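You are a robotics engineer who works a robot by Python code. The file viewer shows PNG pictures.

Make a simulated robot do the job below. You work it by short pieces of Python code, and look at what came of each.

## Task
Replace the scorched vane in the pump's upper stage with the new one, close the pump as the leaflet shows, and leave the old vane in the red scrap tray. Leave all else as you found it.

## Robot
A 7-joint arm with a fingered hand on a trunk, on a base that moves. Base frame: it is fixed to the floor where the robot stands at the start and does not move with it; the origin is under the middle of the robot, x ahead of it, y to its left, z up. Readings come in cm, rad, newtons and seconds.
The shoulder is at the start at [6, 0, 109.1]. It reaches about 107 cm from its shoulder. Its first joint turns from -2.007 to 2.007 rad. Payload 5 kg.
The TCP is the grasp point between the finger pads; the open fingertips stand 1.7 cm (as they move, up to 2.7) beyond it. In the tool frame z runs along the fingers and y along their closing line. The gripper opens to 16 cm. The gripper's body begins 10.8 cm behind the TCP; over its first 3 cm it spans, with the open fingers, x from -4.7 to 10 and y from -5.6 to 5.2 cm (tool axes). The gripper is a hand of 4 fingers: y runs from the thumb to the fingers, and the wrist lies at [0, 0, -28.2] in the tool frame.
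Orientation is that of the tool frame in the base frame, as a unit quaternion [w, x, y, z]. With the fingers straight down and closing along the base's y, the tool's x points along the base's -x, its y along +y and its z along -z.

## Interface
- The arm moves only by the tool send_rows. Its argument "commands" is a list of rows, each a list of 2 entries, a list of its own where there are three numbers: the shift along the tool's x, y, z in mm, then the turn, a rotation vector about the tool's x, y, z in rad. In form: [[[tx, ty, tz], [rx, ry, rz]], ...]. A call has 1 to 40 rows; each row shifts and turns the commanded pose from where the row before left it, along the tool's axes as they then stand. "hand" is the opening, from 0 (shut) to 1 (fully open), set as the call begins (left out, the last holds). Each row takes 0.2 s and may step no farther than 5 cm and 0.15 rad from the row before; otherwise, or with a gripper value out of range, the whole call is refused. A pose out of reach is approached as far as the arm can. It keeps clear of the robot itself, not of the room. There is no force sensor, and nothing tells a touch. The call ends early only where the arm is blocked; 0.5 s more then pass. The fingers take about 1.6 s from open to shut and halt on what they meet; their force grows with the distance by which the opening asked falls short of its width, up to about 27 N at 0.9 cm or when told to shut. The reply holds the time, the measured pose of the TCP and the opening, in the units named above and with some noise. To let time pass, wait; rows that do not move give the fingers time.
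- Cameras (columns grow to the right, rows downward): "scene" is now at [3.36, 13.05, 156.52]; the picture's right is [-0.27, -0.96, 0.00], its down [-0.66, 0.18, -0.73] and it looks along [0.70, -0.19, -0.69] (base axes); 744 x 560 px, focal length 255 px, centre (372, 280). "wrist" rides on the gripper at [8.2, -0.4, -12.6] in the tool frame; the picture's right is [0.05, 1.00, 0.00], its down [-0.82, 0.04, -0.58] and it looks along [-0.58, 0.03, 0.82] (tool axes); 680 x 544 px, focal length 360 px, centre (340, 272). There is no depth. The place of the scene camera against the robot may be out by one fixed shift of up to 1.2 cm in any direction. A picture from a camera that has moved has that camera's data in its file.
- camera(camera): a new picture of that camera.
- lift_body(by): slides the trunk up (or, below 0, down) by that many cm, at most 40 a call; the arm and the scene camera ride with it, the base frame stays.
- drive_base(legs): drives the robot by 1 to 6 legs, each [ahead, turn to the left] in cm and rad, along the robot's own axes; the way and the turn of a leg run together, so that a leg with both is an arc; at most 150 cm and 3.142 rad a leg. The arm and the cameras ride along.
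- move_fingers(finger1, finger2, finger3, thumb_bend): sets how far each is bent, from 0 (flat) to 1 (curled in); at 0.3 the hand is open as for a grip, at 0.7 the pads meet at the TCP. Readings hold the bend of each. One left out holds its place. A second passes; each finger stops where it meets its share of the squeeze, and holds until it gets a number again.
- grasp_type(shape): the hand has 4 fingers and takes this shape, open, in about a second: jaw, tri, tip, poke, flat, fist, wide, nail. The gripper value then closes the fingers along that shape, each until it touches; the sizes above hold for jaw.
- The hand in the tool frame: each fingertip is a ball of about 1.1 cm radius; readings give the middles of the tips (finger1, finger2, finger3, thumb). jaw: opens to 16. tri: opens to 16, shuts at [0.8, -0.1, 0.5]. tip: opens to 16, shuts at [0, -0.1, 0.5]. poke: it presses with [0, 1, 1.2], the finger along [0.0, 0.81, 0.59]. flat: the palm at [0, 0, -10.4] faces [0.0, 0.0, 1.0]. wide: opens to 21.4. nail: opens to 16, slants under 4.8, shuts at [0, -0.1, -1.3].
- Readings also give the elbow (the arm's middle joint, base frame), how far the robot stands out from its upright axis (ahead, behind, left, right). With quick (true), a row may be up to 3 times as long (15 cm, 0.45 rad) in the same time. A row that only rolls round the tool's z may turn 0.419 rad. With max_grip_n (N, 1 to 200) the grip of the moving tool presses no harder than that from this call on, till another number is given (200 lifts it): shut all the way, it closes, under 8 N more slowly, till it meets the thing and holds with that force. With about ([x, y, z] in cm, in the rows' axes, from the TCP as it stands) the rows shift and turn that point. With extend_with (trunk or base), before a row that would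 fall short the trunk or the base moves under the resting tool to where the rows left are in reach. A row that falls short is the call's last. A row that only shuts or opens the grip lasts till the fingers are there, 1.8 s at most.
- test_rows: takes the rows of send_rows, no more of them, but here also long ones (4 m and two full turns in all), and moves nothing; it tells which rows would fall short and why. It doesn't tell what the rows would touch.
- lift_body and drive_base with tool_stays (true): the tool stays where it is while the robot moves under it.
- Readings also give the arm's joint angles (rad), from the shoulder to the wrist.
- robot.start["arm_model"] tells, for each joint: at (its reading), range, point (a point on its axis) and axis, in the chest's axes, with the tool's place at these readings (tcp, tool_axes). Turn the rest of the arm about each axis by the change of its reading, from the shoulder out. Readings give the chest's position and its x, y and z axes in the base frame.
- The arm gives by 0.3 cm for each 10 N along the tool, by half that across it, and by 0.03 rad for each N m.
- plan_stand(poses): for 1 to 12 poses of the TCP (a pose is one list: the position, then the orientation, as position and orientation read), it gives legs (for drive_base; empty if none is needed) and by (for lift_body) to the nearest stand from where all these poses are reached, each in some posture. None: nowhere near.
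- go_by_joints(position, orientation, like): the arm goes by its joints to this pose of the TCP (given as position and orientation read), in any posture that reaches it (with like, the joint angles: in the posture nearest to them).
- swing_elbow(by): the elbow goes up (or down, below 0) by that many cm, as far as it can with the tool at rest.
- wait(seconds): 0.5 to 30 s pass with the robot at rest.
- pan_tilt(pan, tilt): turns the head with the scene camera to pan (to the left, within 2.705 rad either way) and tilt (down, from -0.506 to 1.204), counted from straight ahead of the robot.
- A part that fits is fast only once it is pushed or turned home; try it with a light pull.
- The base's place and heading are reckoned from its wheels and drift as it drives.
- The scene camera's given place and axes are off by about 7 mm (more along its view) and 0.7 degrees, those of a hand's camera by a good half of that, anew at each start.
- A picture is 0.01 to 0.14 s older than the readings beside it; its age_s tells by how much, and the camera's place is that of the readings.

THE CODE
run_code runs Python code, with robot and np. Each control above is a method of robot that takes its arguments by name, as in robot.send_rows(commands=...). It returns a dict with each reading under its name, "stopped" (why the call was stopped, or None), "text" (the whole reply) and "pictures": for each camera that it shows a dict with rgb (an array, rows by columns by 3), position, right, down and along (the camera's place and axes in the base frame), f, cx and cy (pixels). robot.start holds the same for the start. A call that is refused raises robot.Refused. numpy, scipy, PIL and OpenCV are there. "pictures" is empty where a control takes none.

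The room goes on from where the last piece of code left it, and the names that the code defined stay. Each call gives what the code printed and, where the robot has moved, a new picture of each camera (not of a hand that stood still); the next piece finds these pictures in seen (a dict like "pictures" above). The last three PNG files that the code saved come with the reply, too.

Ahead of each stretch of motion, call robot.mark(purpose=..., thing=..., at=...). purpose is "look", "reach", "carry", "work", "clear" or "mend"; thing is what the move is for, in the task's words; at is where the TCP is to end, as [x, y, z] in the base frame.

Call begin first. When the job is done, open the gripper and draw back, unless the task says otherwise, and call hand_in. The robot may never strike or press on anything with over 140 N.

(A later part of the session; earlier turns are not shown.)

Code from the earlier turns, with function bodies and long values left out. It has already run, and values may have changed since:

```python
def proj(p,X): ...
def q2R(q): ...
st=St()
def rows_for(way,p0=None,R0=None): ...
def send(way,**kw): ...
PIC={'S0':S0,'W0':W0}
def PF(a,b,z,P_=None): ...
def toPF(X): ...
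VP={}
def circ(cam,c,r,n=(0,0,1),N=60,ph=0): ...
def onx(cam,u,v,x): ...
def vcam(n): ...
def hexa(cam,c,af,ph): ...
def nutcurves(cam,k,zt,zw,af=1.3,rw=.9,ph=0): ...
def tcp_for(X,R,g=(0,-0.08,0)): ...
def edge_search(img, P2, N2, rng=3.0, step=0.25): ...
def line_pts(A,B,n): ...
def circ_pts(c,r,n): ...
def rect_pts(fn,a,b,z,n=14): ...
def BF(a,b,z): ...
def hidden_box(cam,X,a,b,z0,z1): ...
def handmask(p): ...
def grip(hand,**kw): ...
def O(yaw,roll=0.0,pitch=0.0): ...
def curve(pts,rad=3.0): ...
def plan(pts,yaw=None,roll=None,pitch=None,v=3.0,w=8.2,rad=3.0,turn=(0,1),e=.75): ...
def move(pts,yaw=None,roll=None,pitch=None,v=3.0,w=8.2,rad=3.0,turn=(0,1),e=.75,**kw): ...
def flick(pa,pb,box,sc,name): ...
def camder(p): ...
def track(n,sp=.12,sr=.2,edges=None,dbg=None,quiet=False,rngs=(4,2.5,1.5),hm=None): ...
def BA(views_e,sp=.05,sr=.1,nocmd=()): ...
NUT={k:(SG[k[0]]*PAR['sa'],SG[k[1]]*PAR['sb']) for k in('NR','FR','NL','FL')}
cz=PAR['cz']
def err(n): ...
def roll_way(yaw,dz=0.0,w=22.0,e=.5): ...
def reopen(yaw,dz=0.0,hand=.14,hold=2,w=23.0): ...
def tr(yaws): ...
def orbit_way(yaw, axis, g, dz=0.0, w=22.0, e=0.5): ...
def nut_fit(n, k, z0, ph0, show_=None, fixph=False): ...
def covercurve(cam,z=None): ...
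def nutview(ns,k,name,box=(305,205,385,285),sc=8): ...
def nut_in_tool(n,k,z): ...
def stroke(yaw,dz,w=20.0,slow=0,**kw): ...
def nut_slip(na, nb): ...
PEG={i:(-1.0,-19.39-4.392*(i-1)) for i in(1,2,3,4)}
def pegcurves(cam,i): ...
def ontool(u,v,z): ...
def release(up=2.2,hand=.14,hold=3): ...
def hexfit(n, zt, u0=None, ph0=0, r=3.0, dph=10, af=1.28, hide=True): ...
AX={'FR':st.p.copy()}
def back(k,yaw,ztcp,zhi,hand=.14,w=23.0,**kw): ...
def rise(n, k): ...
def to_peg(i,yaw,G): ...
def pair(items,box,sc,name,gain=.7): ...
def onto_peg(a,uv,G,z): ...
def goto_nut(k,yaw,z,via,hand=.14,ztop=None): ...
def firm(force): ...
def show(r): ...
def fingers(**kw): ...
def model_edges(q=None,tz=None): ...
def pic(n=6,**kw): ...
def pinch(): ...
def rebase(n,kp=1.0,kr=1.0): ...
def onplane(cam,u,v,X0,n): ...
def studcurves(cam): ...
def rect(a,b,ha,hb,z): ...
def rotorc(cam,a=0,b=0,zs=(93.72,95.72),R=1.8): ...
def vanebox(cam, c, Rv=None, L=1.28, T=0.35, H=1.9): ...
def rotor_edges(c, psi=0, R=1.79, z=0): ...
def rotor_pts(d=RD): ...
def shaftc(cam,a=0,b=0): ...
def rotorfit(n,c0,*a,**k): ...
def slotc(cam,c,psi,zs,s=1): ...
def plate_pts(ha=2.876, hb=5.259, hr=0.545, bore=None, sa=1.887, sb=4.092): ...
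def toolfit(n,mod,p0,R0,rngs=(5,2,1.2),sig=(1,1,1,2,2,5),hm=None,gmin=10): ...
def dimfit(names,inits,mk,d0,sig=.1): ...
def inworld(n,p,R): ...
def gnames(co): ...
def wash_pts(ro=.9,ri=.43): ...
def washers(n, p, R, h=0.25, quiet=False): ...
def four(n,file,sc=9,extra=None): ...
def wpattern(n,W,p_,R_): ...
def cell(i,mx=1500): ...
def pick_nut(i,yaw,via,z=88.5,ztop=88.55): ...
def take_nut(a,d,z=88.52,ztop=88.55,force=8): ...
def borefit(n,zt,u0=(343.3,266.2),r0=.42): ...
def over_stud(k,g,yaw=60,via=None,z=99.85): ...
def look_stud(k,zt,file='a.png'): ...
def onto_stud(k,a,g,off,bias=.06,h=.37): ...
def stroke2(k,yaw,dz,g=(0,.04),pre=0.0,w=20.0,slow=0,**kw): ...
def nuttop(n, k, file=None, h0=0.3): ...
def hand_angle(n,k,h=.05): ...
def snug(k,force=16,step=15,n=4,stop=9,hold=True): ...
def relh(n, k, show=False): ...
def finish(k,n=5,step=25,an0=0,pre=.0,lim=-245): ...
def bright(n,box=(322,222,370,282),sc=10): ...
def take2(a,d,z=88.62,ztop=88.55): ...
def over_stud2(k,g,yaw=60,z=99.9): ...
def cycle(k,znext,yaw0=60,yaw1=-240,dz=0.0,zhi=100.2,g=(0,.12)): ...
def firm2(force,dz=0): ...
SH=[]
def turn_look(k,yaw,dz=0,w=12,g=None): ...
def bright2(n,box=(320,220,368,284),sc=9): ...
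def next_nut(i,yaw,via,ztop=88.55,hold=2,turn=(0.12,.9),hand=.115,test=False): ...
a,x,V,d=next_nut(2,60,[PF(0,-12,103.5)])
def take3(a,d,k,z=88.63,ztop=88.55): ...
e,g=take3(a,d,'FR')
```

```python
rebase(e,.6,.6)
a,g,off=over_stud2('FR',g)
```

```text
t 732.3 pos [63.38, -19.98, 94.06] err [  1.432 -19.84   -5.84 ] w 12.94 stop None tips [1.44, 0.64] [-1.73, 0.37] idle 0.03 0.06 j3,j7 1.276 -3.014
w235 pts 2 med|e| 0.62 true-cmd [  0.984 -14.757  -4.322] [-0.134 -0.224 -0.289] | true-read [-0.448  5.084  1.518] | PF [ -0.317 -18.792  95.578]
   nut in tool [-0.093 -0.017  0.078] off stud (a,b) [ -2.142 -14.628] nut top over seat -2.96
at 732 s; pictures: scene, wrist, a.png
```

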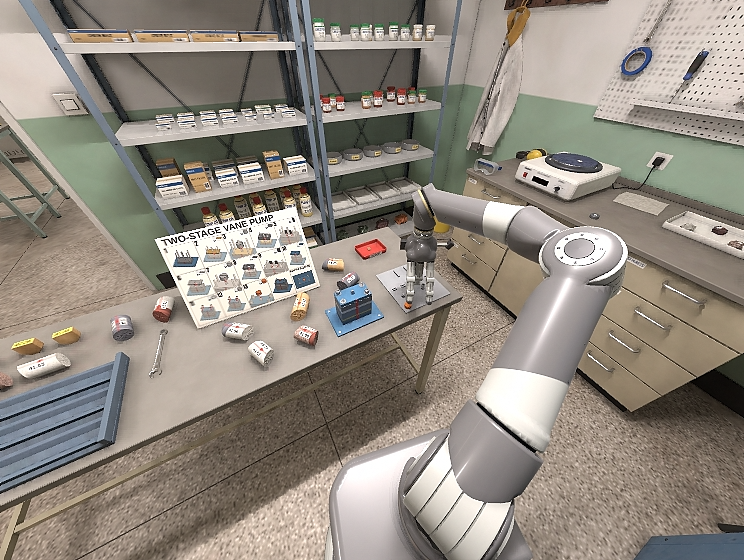

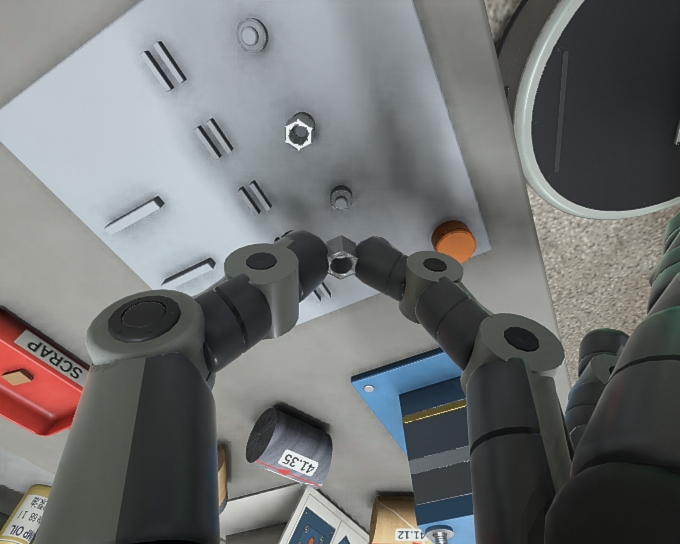

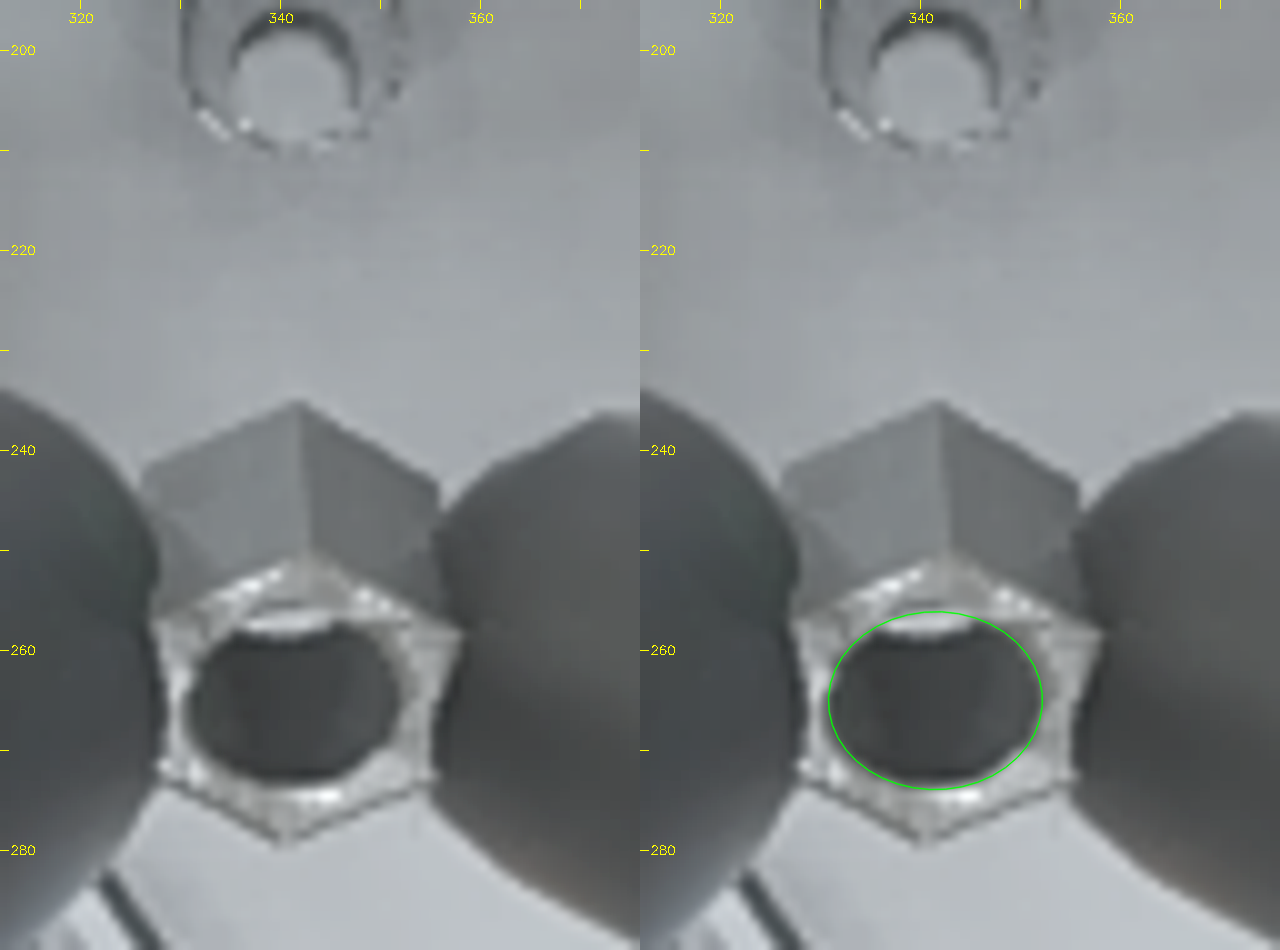

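```python
st.p=np.array(st.last['position']); st.R=q2R(st.last['orientation'])
e=pic(12); rebase(e,1,1)
y_now=np.degrees((st.R*O(0).inv()).as_rotvec()[2]); print(y_now)
t=PF(*NUT['FR'],99.9)-O(60).apply([g[0],g[1],0]); w=toPF(st.p)
st.yaw=60
way,_=plan([st.p+[0,0,3.5],PF(w[0],-17.5,102),np.r_[t[:2],103],t],yaw=60,v=2.8,rad=3.5,e=.92)
n=len(way); ys=[y_now+(60-y_now)*(i+1)/n-11*np.sin(np.pi*min(1,(i+1)/(n-1))**.6) for i in range(n)]
way=[(p_,O(y)) for (p_,_),y in zip(way,ys)]; print(np.round(ys,1))
print(robot.test_rows(commands=rows_for(way))['text'])
```

```text
w236 pts 59 med|e| 0.28 true-cmd [-0.128 -0.043  0.088] [0.289 0.103 0.081] | true-read [-0.128 -0.043  0.088] | PF [ -1.083 -23.872  94.148]
59.68271491637487
[52.8 50.3 49.1 48.8 49.  49.7 50.7 52.  53.5 55.  56.7 58.3 60.  60. ]
every row is in reach
fingertips at the last pose, as now bent (base frame): [[49.3, 1.0, 101.2], [60.7, 0.4, 99.2], [51.5, 6.5, 101.0], [63.6, -0.6, 99.4]]
at 732 s; pictures: scene, wrist
```

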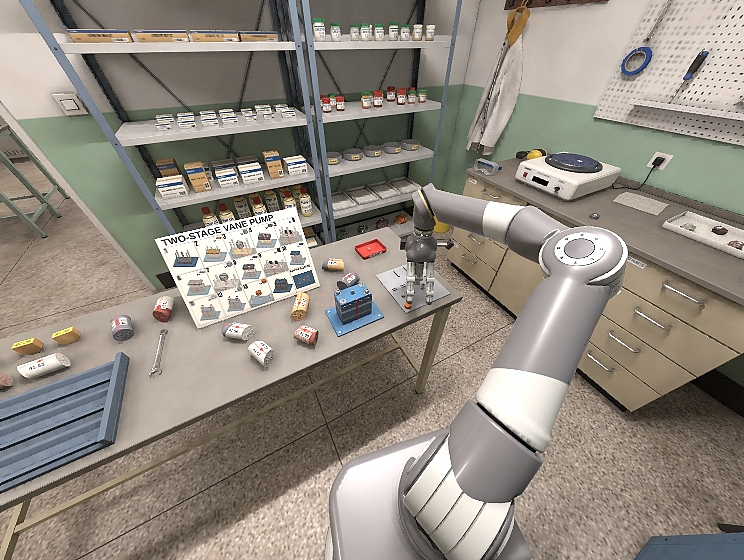

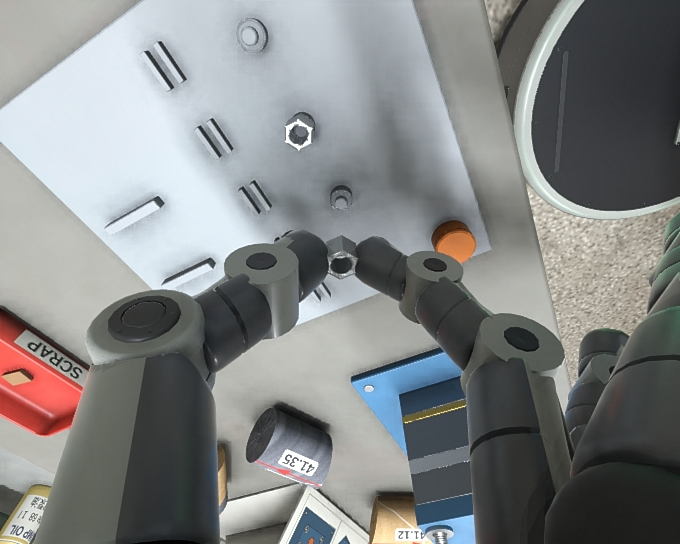

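```python
robot.mark(purpose='carry',thing='nut',at=PF(*NUT['FR'],99.0).tolist())
r=send(way); st.yaw=60
a,g,off=look_stud('FR',g[2])
```

```text
t 735.4 pos [62.01, -0.03, 99.88] err [ 0.062  0.115 -0.02 ] w 12.93 stop None tips [1.44, 0.64] [-1.73, 0.37] idle 0.03 0.06 j3,j7 1.384 -2.681
w237 pts 74 med|e| 0.26 true-cmd [ 0.113  0.113 -0.035] [-0.023 -0.176 -0.345] | true-read [ 0.051 -0.002 -0.015] | PF [ 1.96  -4.078 99.865]
   nut in tool [-0.087 -0.015  0.078] off stud (a,b) [0.13  0.083] nut top over seat 1.33
at 735 s; pictures: scene, wrist, a.png
```

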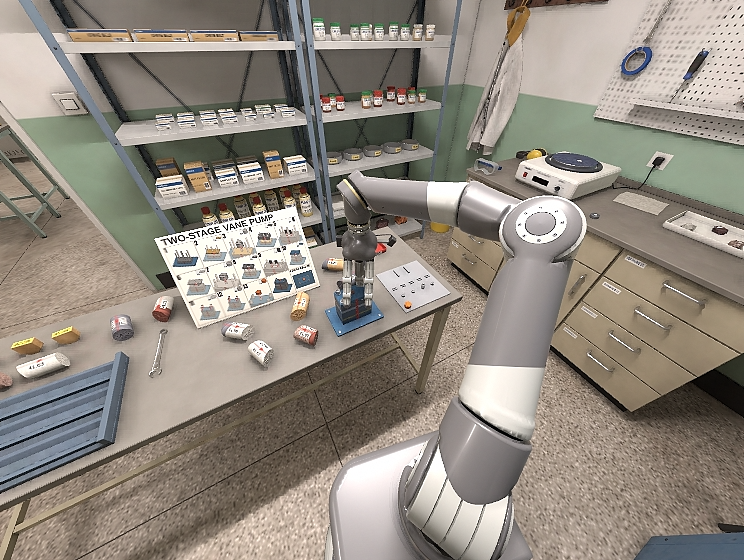

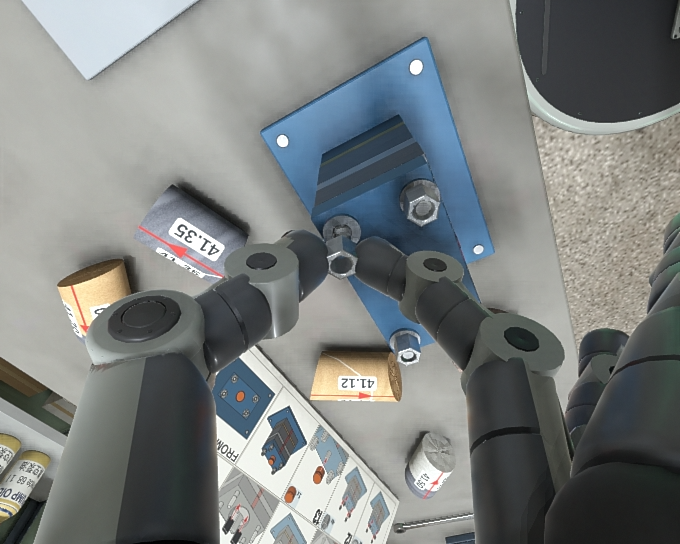

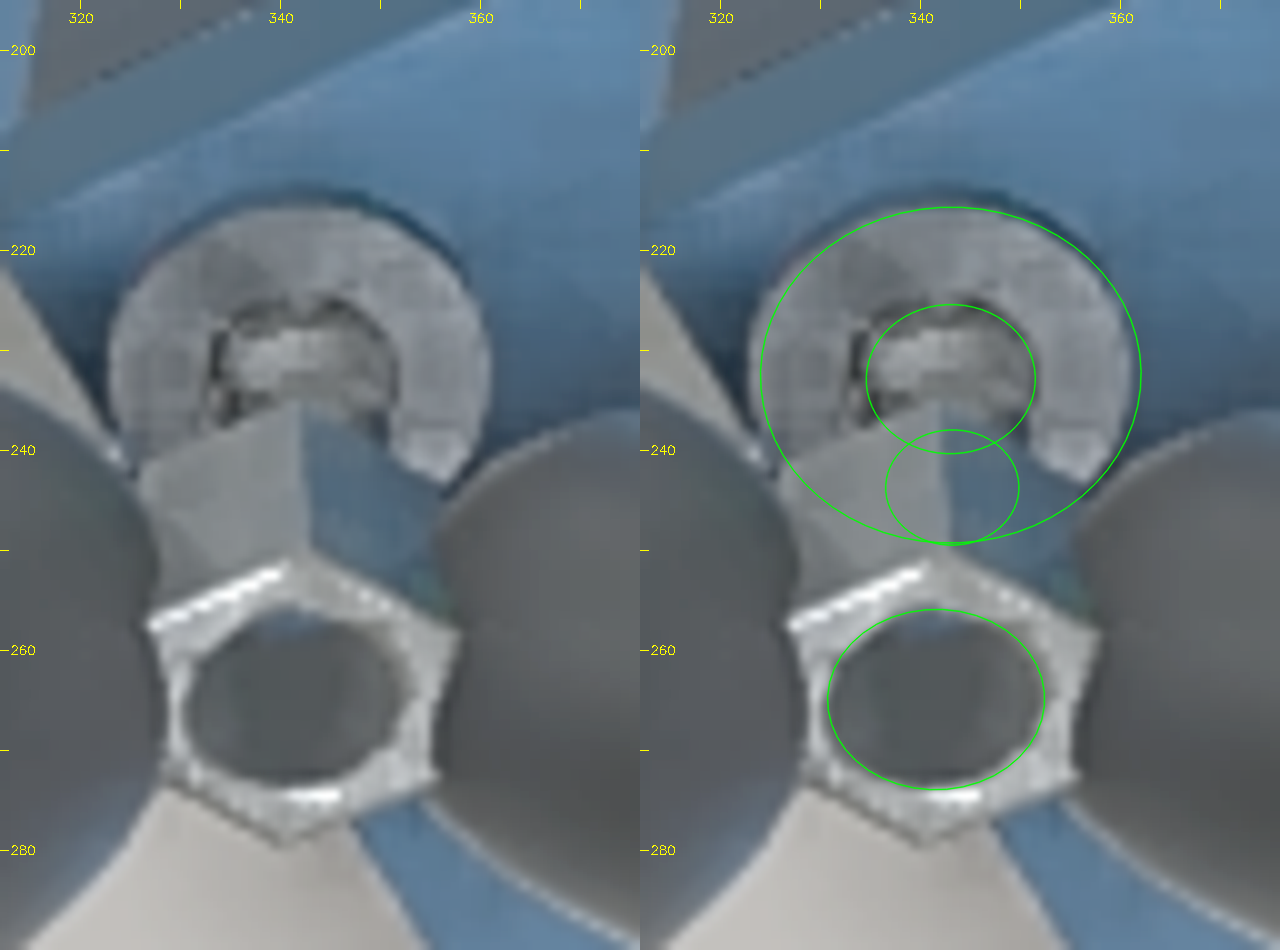

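```python
free=VP[a][0]-PIC[a]['cp']
a,g,off=onto_stud('FR',a,g,off,bias=.02,h=.42)
print(toPF(VP[a][0]),st.p)
```

```text
t 737.3 pos [61.9, -0.15, 99.2] err [0.056 0.084 0.208] w 12.93 stop None tips [1.44, 0.64] [-1.73, 0.37] idle 0.03 0.06 j3,j7 1.379 -2.669
w238 pts 71 med|e| 0.28 true-cmd [0.088 0.067 0.189] [-0.038 -0.254 -0.42 ] | true-read [ 0.032 -0.017 -0.019] | PF [ 1.806 -4.182 99.181]
   nut in tool [-0.092 -0.018  0.078] off stud (a,b) [-0.019 -0.02 ] nut top over seat 0.64
[ 1.806 -4.182 99.181] [61.844 -0.234 98.992]
at 737 s; pictures: scene, wrist, a.png
```

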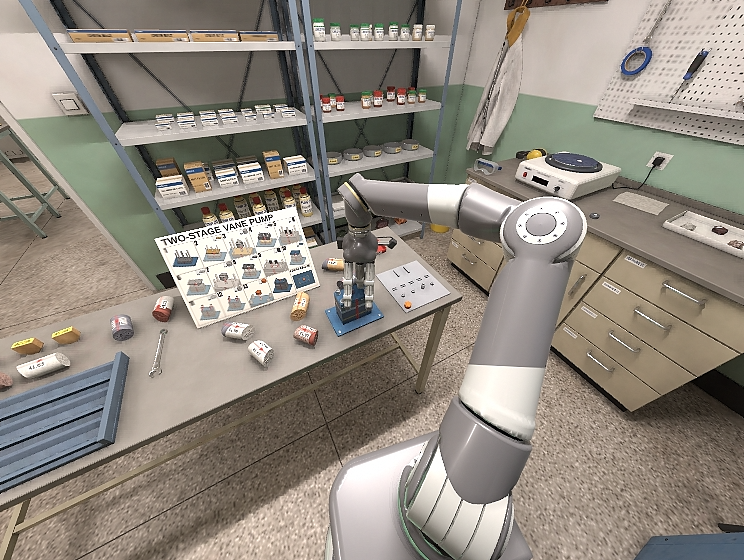

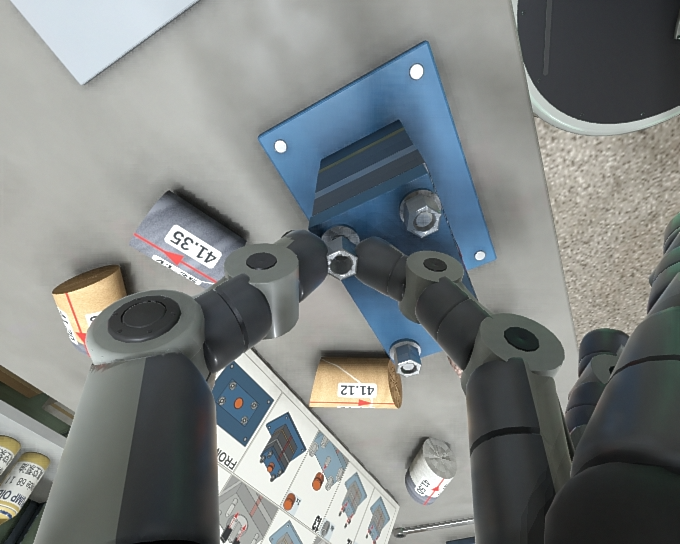

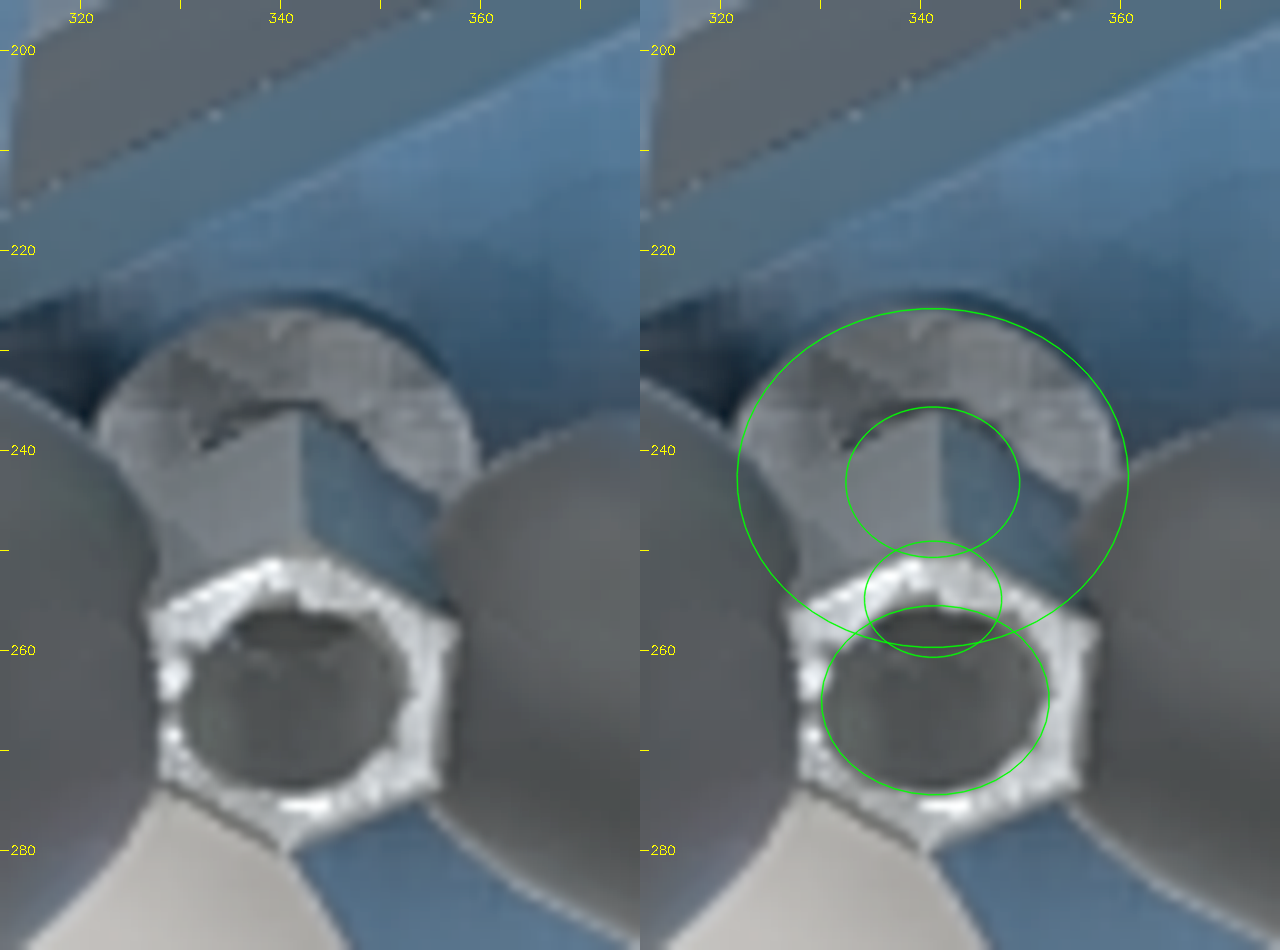

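```python
def first(k,g,dxy,znext,dz=-.09):
    AX[k]=PF(*NUT[k],98.8)-np.r_[dxy,0]
    robot.mark(purpose='work',thing='nut',at=PF(*NUT[k],98.85).tolist())
    r=stroke2(k,-240,dz,g=(g[0],g[1]),pre=0,slow=24,w=17)
    a=pic(6); q=nut_in_tool(a,k,cz+1.9); t=st.last['fingertips']; print('   end of stroke: axis in tool',q[:2],'gap %.2f'%(t[1][1]-t[3][1]))
    if np.hypot(*q[:2])>.4 or st.last['stopped'] or 'out of reach' in st.last['text']: 
        print(st.last['text']); pair([(PIC[a],[])],(300,205,390,300),8,'a.png'); return a,None,None
    r=back(k,60,znext,100.2,max_grip_n=10,hand=.125)
    if 'out of reach' in st.last['text']: print(st.last['text'])
    b=pic(10); h,an=nuttop(b,k,'a.png'); print('   axis in tool',nut_in_tool(b,k,cz+1.45+h))
    return b,h,an
a,h,an=first('FR',g,(.10,.09),98.98)
```

```text
t 741.9 pos [62.01, -0.02, 98.81] err [ 0.069  0.212 -0.092] w 12.94 stop None tips [1.51, 0.59] [-1.73, 0.37] idle 0.03 0.06 j3,j7 0.908 2.41
w239 pts 58 med|e| 0.24 true-cmd [ 0.075  0.084 -0.103] [ 0.    -0.212 -0.327] | true-read [ 0.006 -0.128 -0.011] | PF [ 1.892 -4.182 98.799]
   end of stroke: axis in tool [-0.08 -0.04] gap 3.24
t 747.3 pos [61.94, -0.02, 98.87] err [ 0.047  0.132 -0.11 ] w 1.78 stop None tips [2.01, 0.73] [-2.31, 0.34] idle 0.02 0.02 j3,j7 1.389 -2.669
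w240 pts 63 med|e| 0.28 true-cmd [ 0.114  0.057 -0.103] [ 0.069 -0.151 -0.223] | true-read [ 0.067 -0.074  0.007] | PF [ 1.894 -4.127 98.877]
   nut FR over seat 0.46 side px 0.0 angle in hand -0.6 score 8.9 centre px [342.631 265.488]
   axis in tool [-0.027  0.023 -0.042]
at 747 s; pictures: scene, wrist, a.png
```

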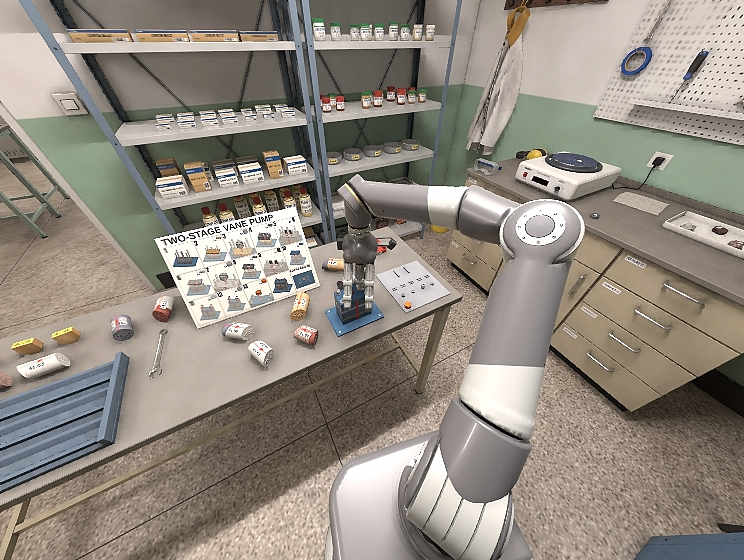

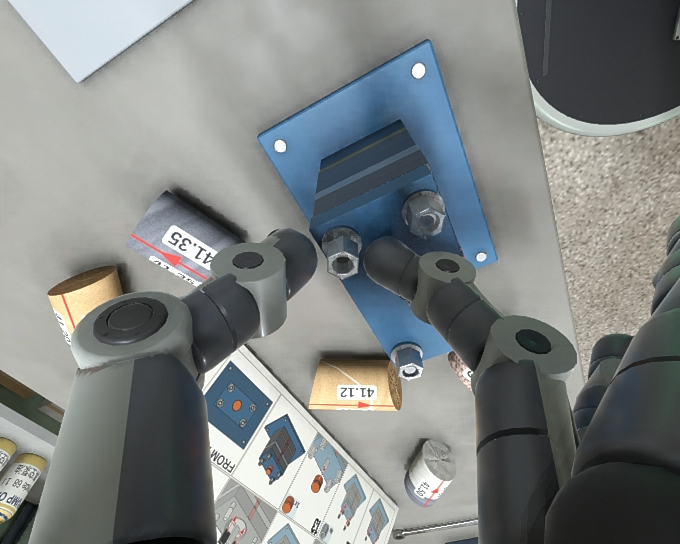

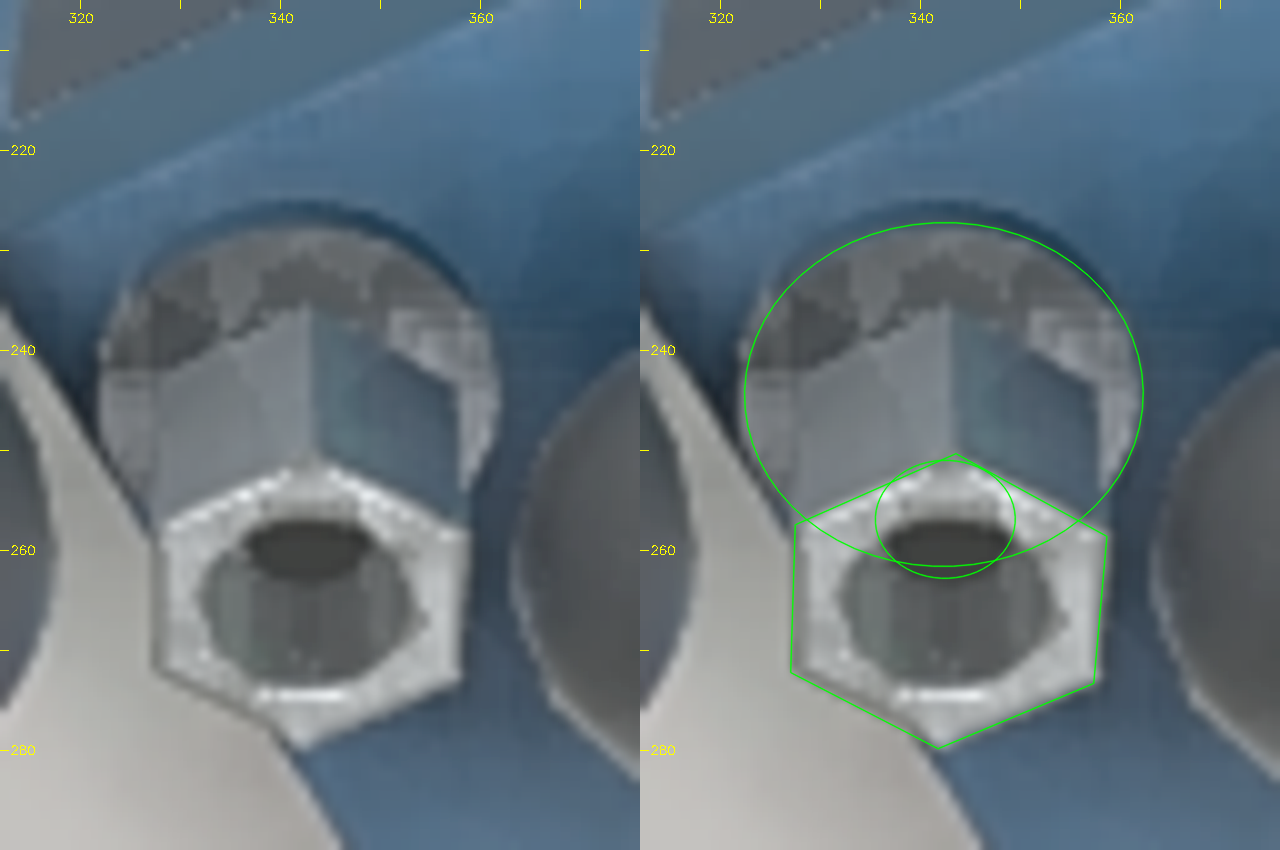

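```python
def cycle(k,znext,yaw0=60,yaw1=-240,dz=0.0,zhi=100.3,g=(0,.12)):
    r=pinch(); r=stroke2(k,yaw1,dz,g=g,w=17)
    a=pic(6); g=nut_in_tool(a,k,cz+1.7); t=st.last['fingertips']; print('   end of stroke: axis in tool',g[:2],'gap %.2f'%(t[1][1]-t[3][1]))
    if np.hypot(*g[:2])>.45 or st.last['stopped'] or 'out of reach' in st.last['text']: 
        print(st.last['text']); pair([(PIC[a],[])],(300,205,390,300),8,'a.png'); return a,None,None
    r=back(k,yaw0,znext,zhi,max_grip_n=10,hand=.13)
    if 'out of reach' in st.last['text']: print(st.last['text'])
    b=pic(10); h,an=nuttop(b,k,'a.png'); print('   axis in tool',nut_in_tool(b,k,cz+1.45+h),'rim',np.round(relh(b,k)[1],1))
    return b,h,an
a,h,an=cycle('FR',98.97,dz=-.02)
```

```text
fingers t 748.5 bend [0.0, 0.67, 0.02, 0.7] tips [1.77, 0.58] [-1.49, 0.51]
t 752.9 pos [62.23, 0.27, 98.78] err [ 0.248  0.341 -0.18 ] w 12.91 stop None tips [1.79, 0.56] [-1.3, 0.54] idle 0.0 0.02 j3,j7 0.927 2.419
w241 pts 58 med|e| 0.26 true-cmd [ 0.239  0.189 -0.127] [ 0.044 -0.256 -0.238] | true-read [-0.009 -0.152  0.053] | PF [ 2.148 -3.964 98.833]
   end of stroke: axis in tool [-0.019  0.29 ] gap 3.09
t 758.4 pos [62.09, -0.06, 98.69] err [ 0.197  0.092 -0.28 ] w 2.06 stop None tips [2.17, 0.72] [-2.38, 0.39] idle 0.01 0.02 j3,j7 1.389 -2.665
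w242 pts 63 med|e| 0.29 true-cmd [ 0.123  0.108 -0.085] [-0.008 -0.209 -0.118] | true-read [-0.074  0.016  0.195] | PF [ 1.914 -4.08  98.885]
   nut FR over seat 0.30 side px 0.7 angle in hand -2.8 score 9.0 centre px [343.15  262.281]
   axis in tool [0.024 0.017 0.122] rim 6.9
at 758 s; pictures: scene, wrist, a.png
```

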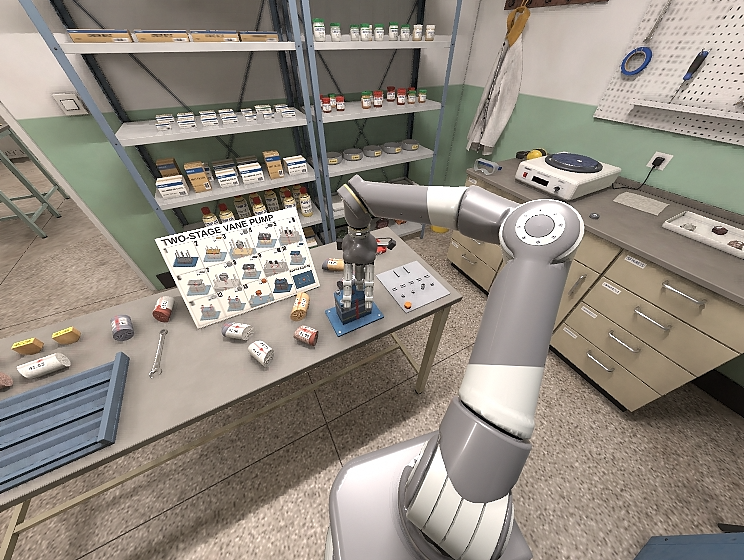

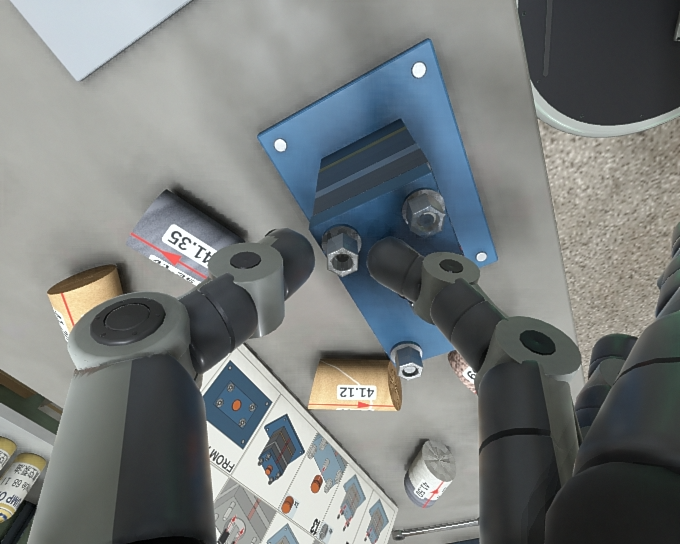

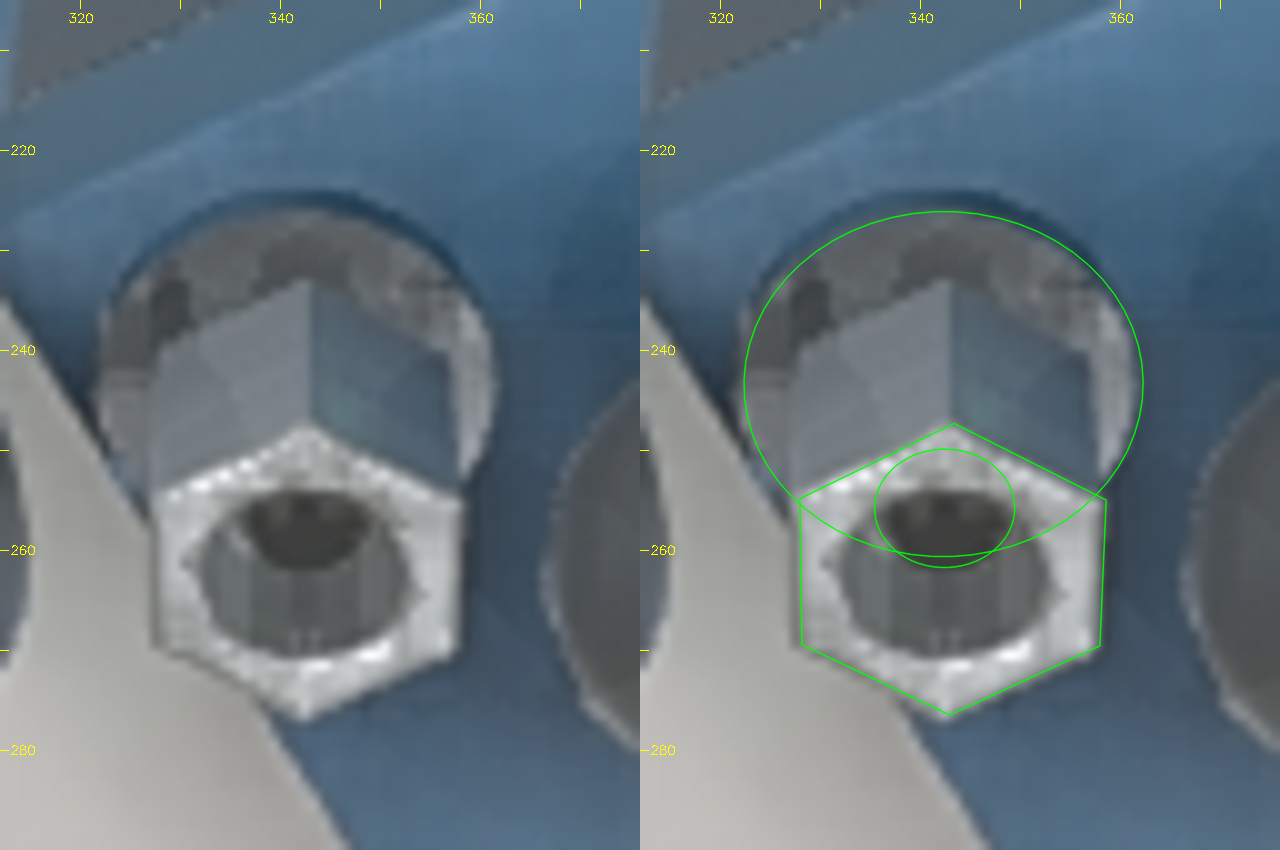

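```python
a,h,an=cycle('FR',98.96,dz=-.01)
if h is not None and h<.29 and abs(an)<12 and 98.78<VP[a][0][2]<98.97 and np.hypot(*nut_in_tool(a,'FR',98.6)[:2])<.18:
    a,h,an=cycle('FR',98.92,dz=0)
```

```text
fingers t 759.7 bend [0.0, 0.67, 0.02, 0.7] tips [1.68, 0.6] [-1.49, 0.43]
t 764.1 pos [62.26, 0.19, 98.81] err [ 0.278  0.261 -0.15 ] w 12.9 stop None tips [1.94, 0.59] [-1.25, 0.46] idle 0.0 0.02 j3,j7 0.962 2.436
w243 pts 58 med|e| 0.21 true-cmd [ 0.276  0.196 -0.126] [-0.077 -0.345 -0.325] | true-read [-0.002 -0.066  0.024] | PF [ 2.186 -3.966 98.834]
   end of stroke: axis in tool [-0.038  0.322] gap 3.19
t 768.8 pos [62.21, -0.05, 98.89] err [ 0.317  0.102 -0.07 ] w 2.08 stop None tips [2.13, 0.58] [-2.27, 0.43] idle 0.01 0.02 j3,j7 1.396 -2.667
w244 pts 64 med|e| 0.24 true-cmd [ 0.196  0.071 -0.052] [ 0.016 -0.158 -0.099] | true-read [-0.121 -0.031  0.018] | PF [ 1.978 -4.131 98.908]
   nut FR over seat 0.23 side px 0.0 angle in hand -2.5 score 8.8 centre px [344.387 261.282]
   axis in tool [0.012 0.098 0.224] rim 1.7
  fingers t 770.0 bend [0.0, 0.67, 0.02, 0.7] tips [1.81, 0.63] [-1.42, 0.48]
t 774.4 pos [62.3, 0.31, 98.95] err [ 0.318  0.381 -0.01 ] w 12.87 stop None tips [1.9, 0.64] [-1.34, 0.37] idle 0.0 0.02 j3,j7 1.009 2.449
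w245 pts 58 med|e| 0.22 true-cmd [ 0.282  0.257 -0.096] [-0.097 -0.244  0.099] | true-read [-0.036 -0.124 -0.086] | PF [ 2.205 -3.907 98.864]
   end of stroke: axis in tool [0.001 0.367] gap 3.24
t 778.9 pos [62.01, 0.13, 98.89] err [ 0.117  0.282 -0.03 ] w 2.07 stop None tips [2.09, 0.66] [-2.31, 0.4] idle 0.01 0.02 j3,j7 1.401 -2.667
w246 pts 63 med|e| 0.29 true-cmd [ 0.23   0.134 -0.103] [-0.041 -0.192 -0.041] | true-read [ 0.113 -0.148 -0.073] | PF [ 2.024 -4.076 98.817]
   nut FR over seat 0.15 side px -0.7 angle in hand -4.6 score 9.0 centre px [344.061 260.042]
   axis in tool [0.082 0.111 0.213] rim -1.7
at 779 s; pictures: scene, wrist, a.png
```

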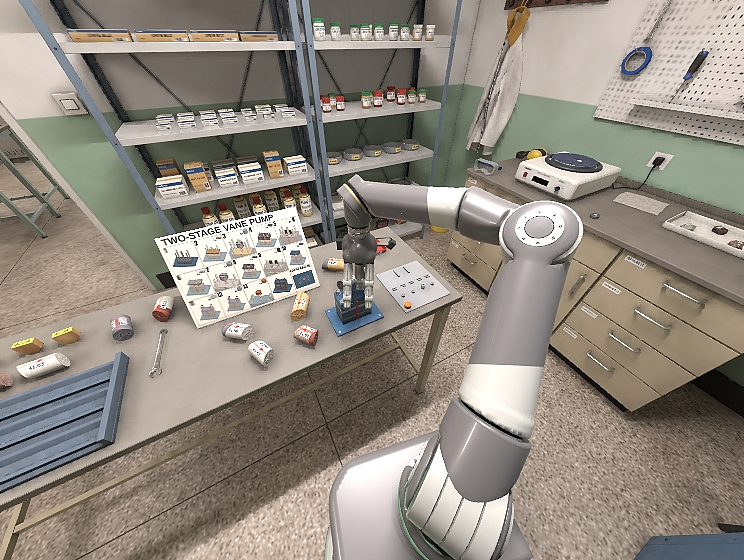

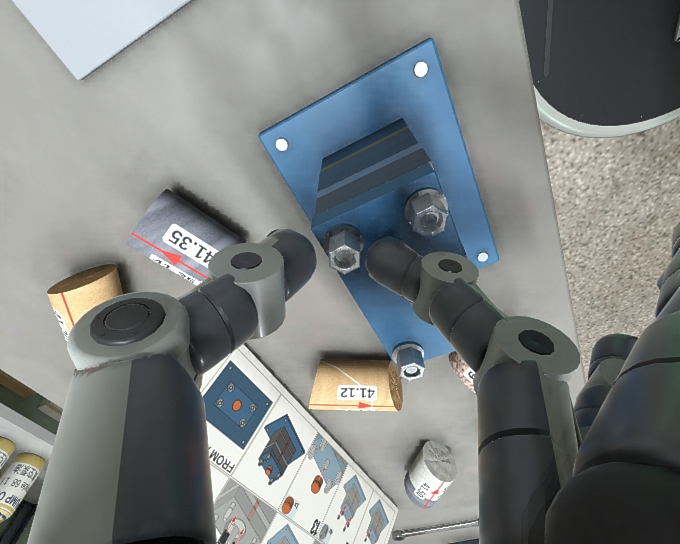

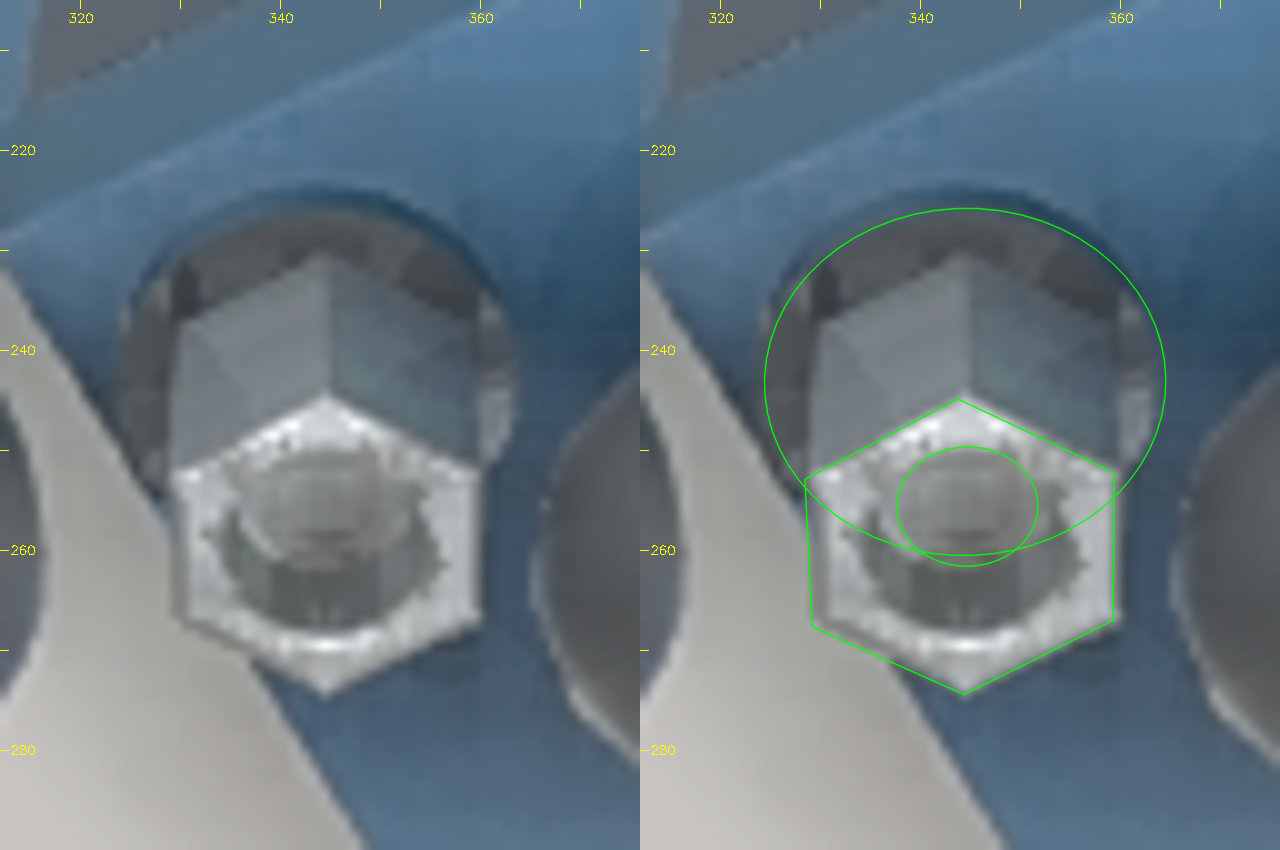

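```python
def firm3(force,to):
    p0=st.p.copy()
    r=send([(p0+(to-p0)*f,st.R) for f in(.6,1,1.02,1)],hand=0,max_grip_n=force)
    for i in range(3):
        r=fingers(finger1=0.0,finger3=0.0)
        if max(r['bend'][0],r['bend'][2])<=.09: break
    return r
AX['FR']=PF(*NUT['FR'],98.8)-np.array([.2,.12,0])
SH.clear()
r=firm3(16,np.r_[AX['FR'][:2],98.9]); a=pic(12); SH.append(a); g=nut_in_tool(a,'FR',cz+1.55); print(g)
GG=[(0,float(np.clip(g[1],-.08,.1)))]
a,an=turn_look('FR',-195,dz=.0,w=15)
```

```text
t 780.6 pos [61.97, 0.12, 98.77] err [ 0.177  0.302 -0.13 ] w 0.82 stop None tips [1.39, 0.63] [-1.61, 0.41] idle 0.17 0.17 j3,j7 1.414 -2.663
  fingers t 781.6 bend [0.07, 0.68, 0.02, 0.67] tips [1.39, 0.63] [-1.61, 0.41]
w247 pts 68 med|e| 0.30 true-cmd [ 0.195  0.191 -0.106] [ 0.066 -0.143 -0.095] | true-read [ 0.018 -0.111  0.024] | PF [ 1.898 -4.022 98.794]
[ 0.066 -0.026  0.236]
t 785.7 pos [61.97, 0.0, 98.8] err [ 0.179  0.208 -0.1  ] w 12.2 stop None tips [1.29, 0.69] [-1.84, 0.45] idle 0.08 0.01 j3,j7 1.147 1.716
  yaw -195 angle -5.3 axis in tool [ 0.058 -0.122  0.287] gap 3.13 z 98.75
at 786 s; pictures: scene, wrist, a.png
```

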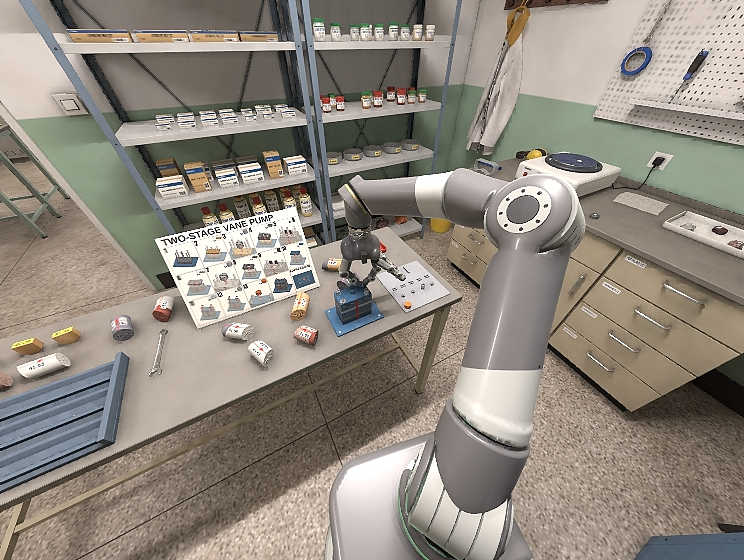

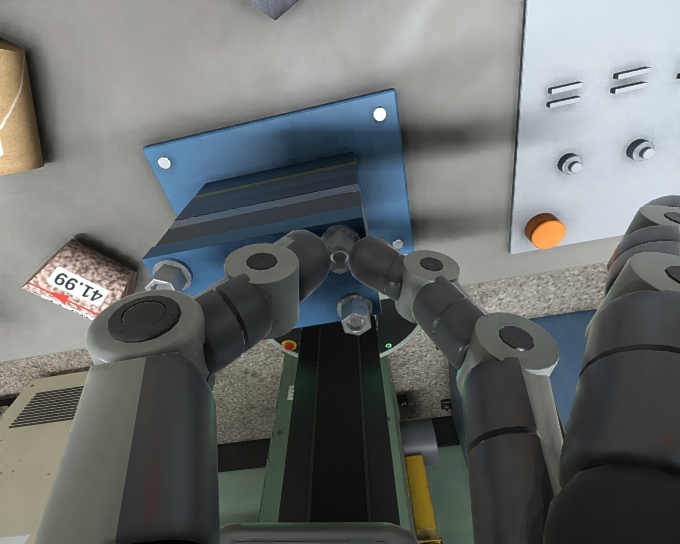

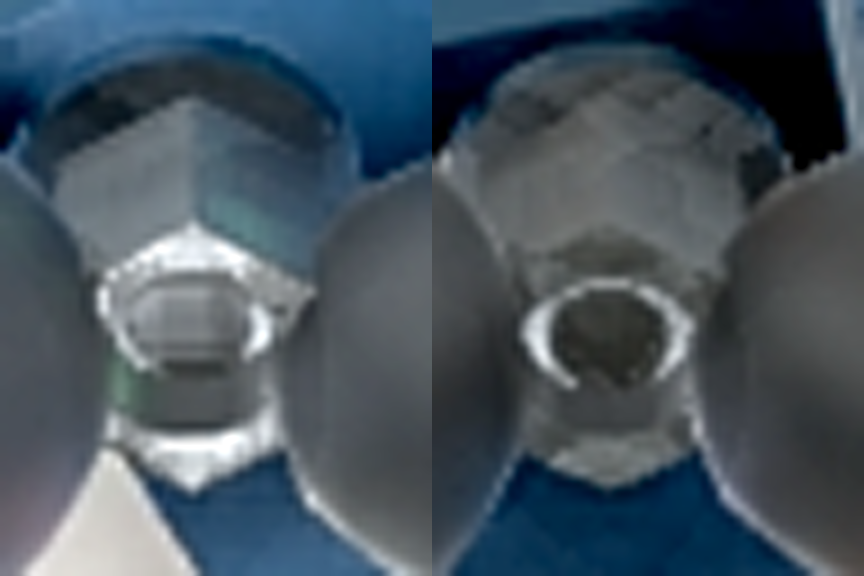

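```python
GG[0]=(0,-.06)
a,an=turn_look('FR',-235,dz=.0,w=12)
```

```text
t 787.1 pos [61.92, 0.06, 98.76] err [ 0.168  0.286 -0.14 ] w 12.19 stop None tips [1.41, 0.77] [-1.84, 0.45] idle 0.08 0.01 j3,j7 1.063 2.388
  yaw -235 angle -8.8 axis in tool [ 0.019 -0.108  0.325] gap 3.25 z 98.78
at 787 s; pictures: scene, wrist, a.png
```

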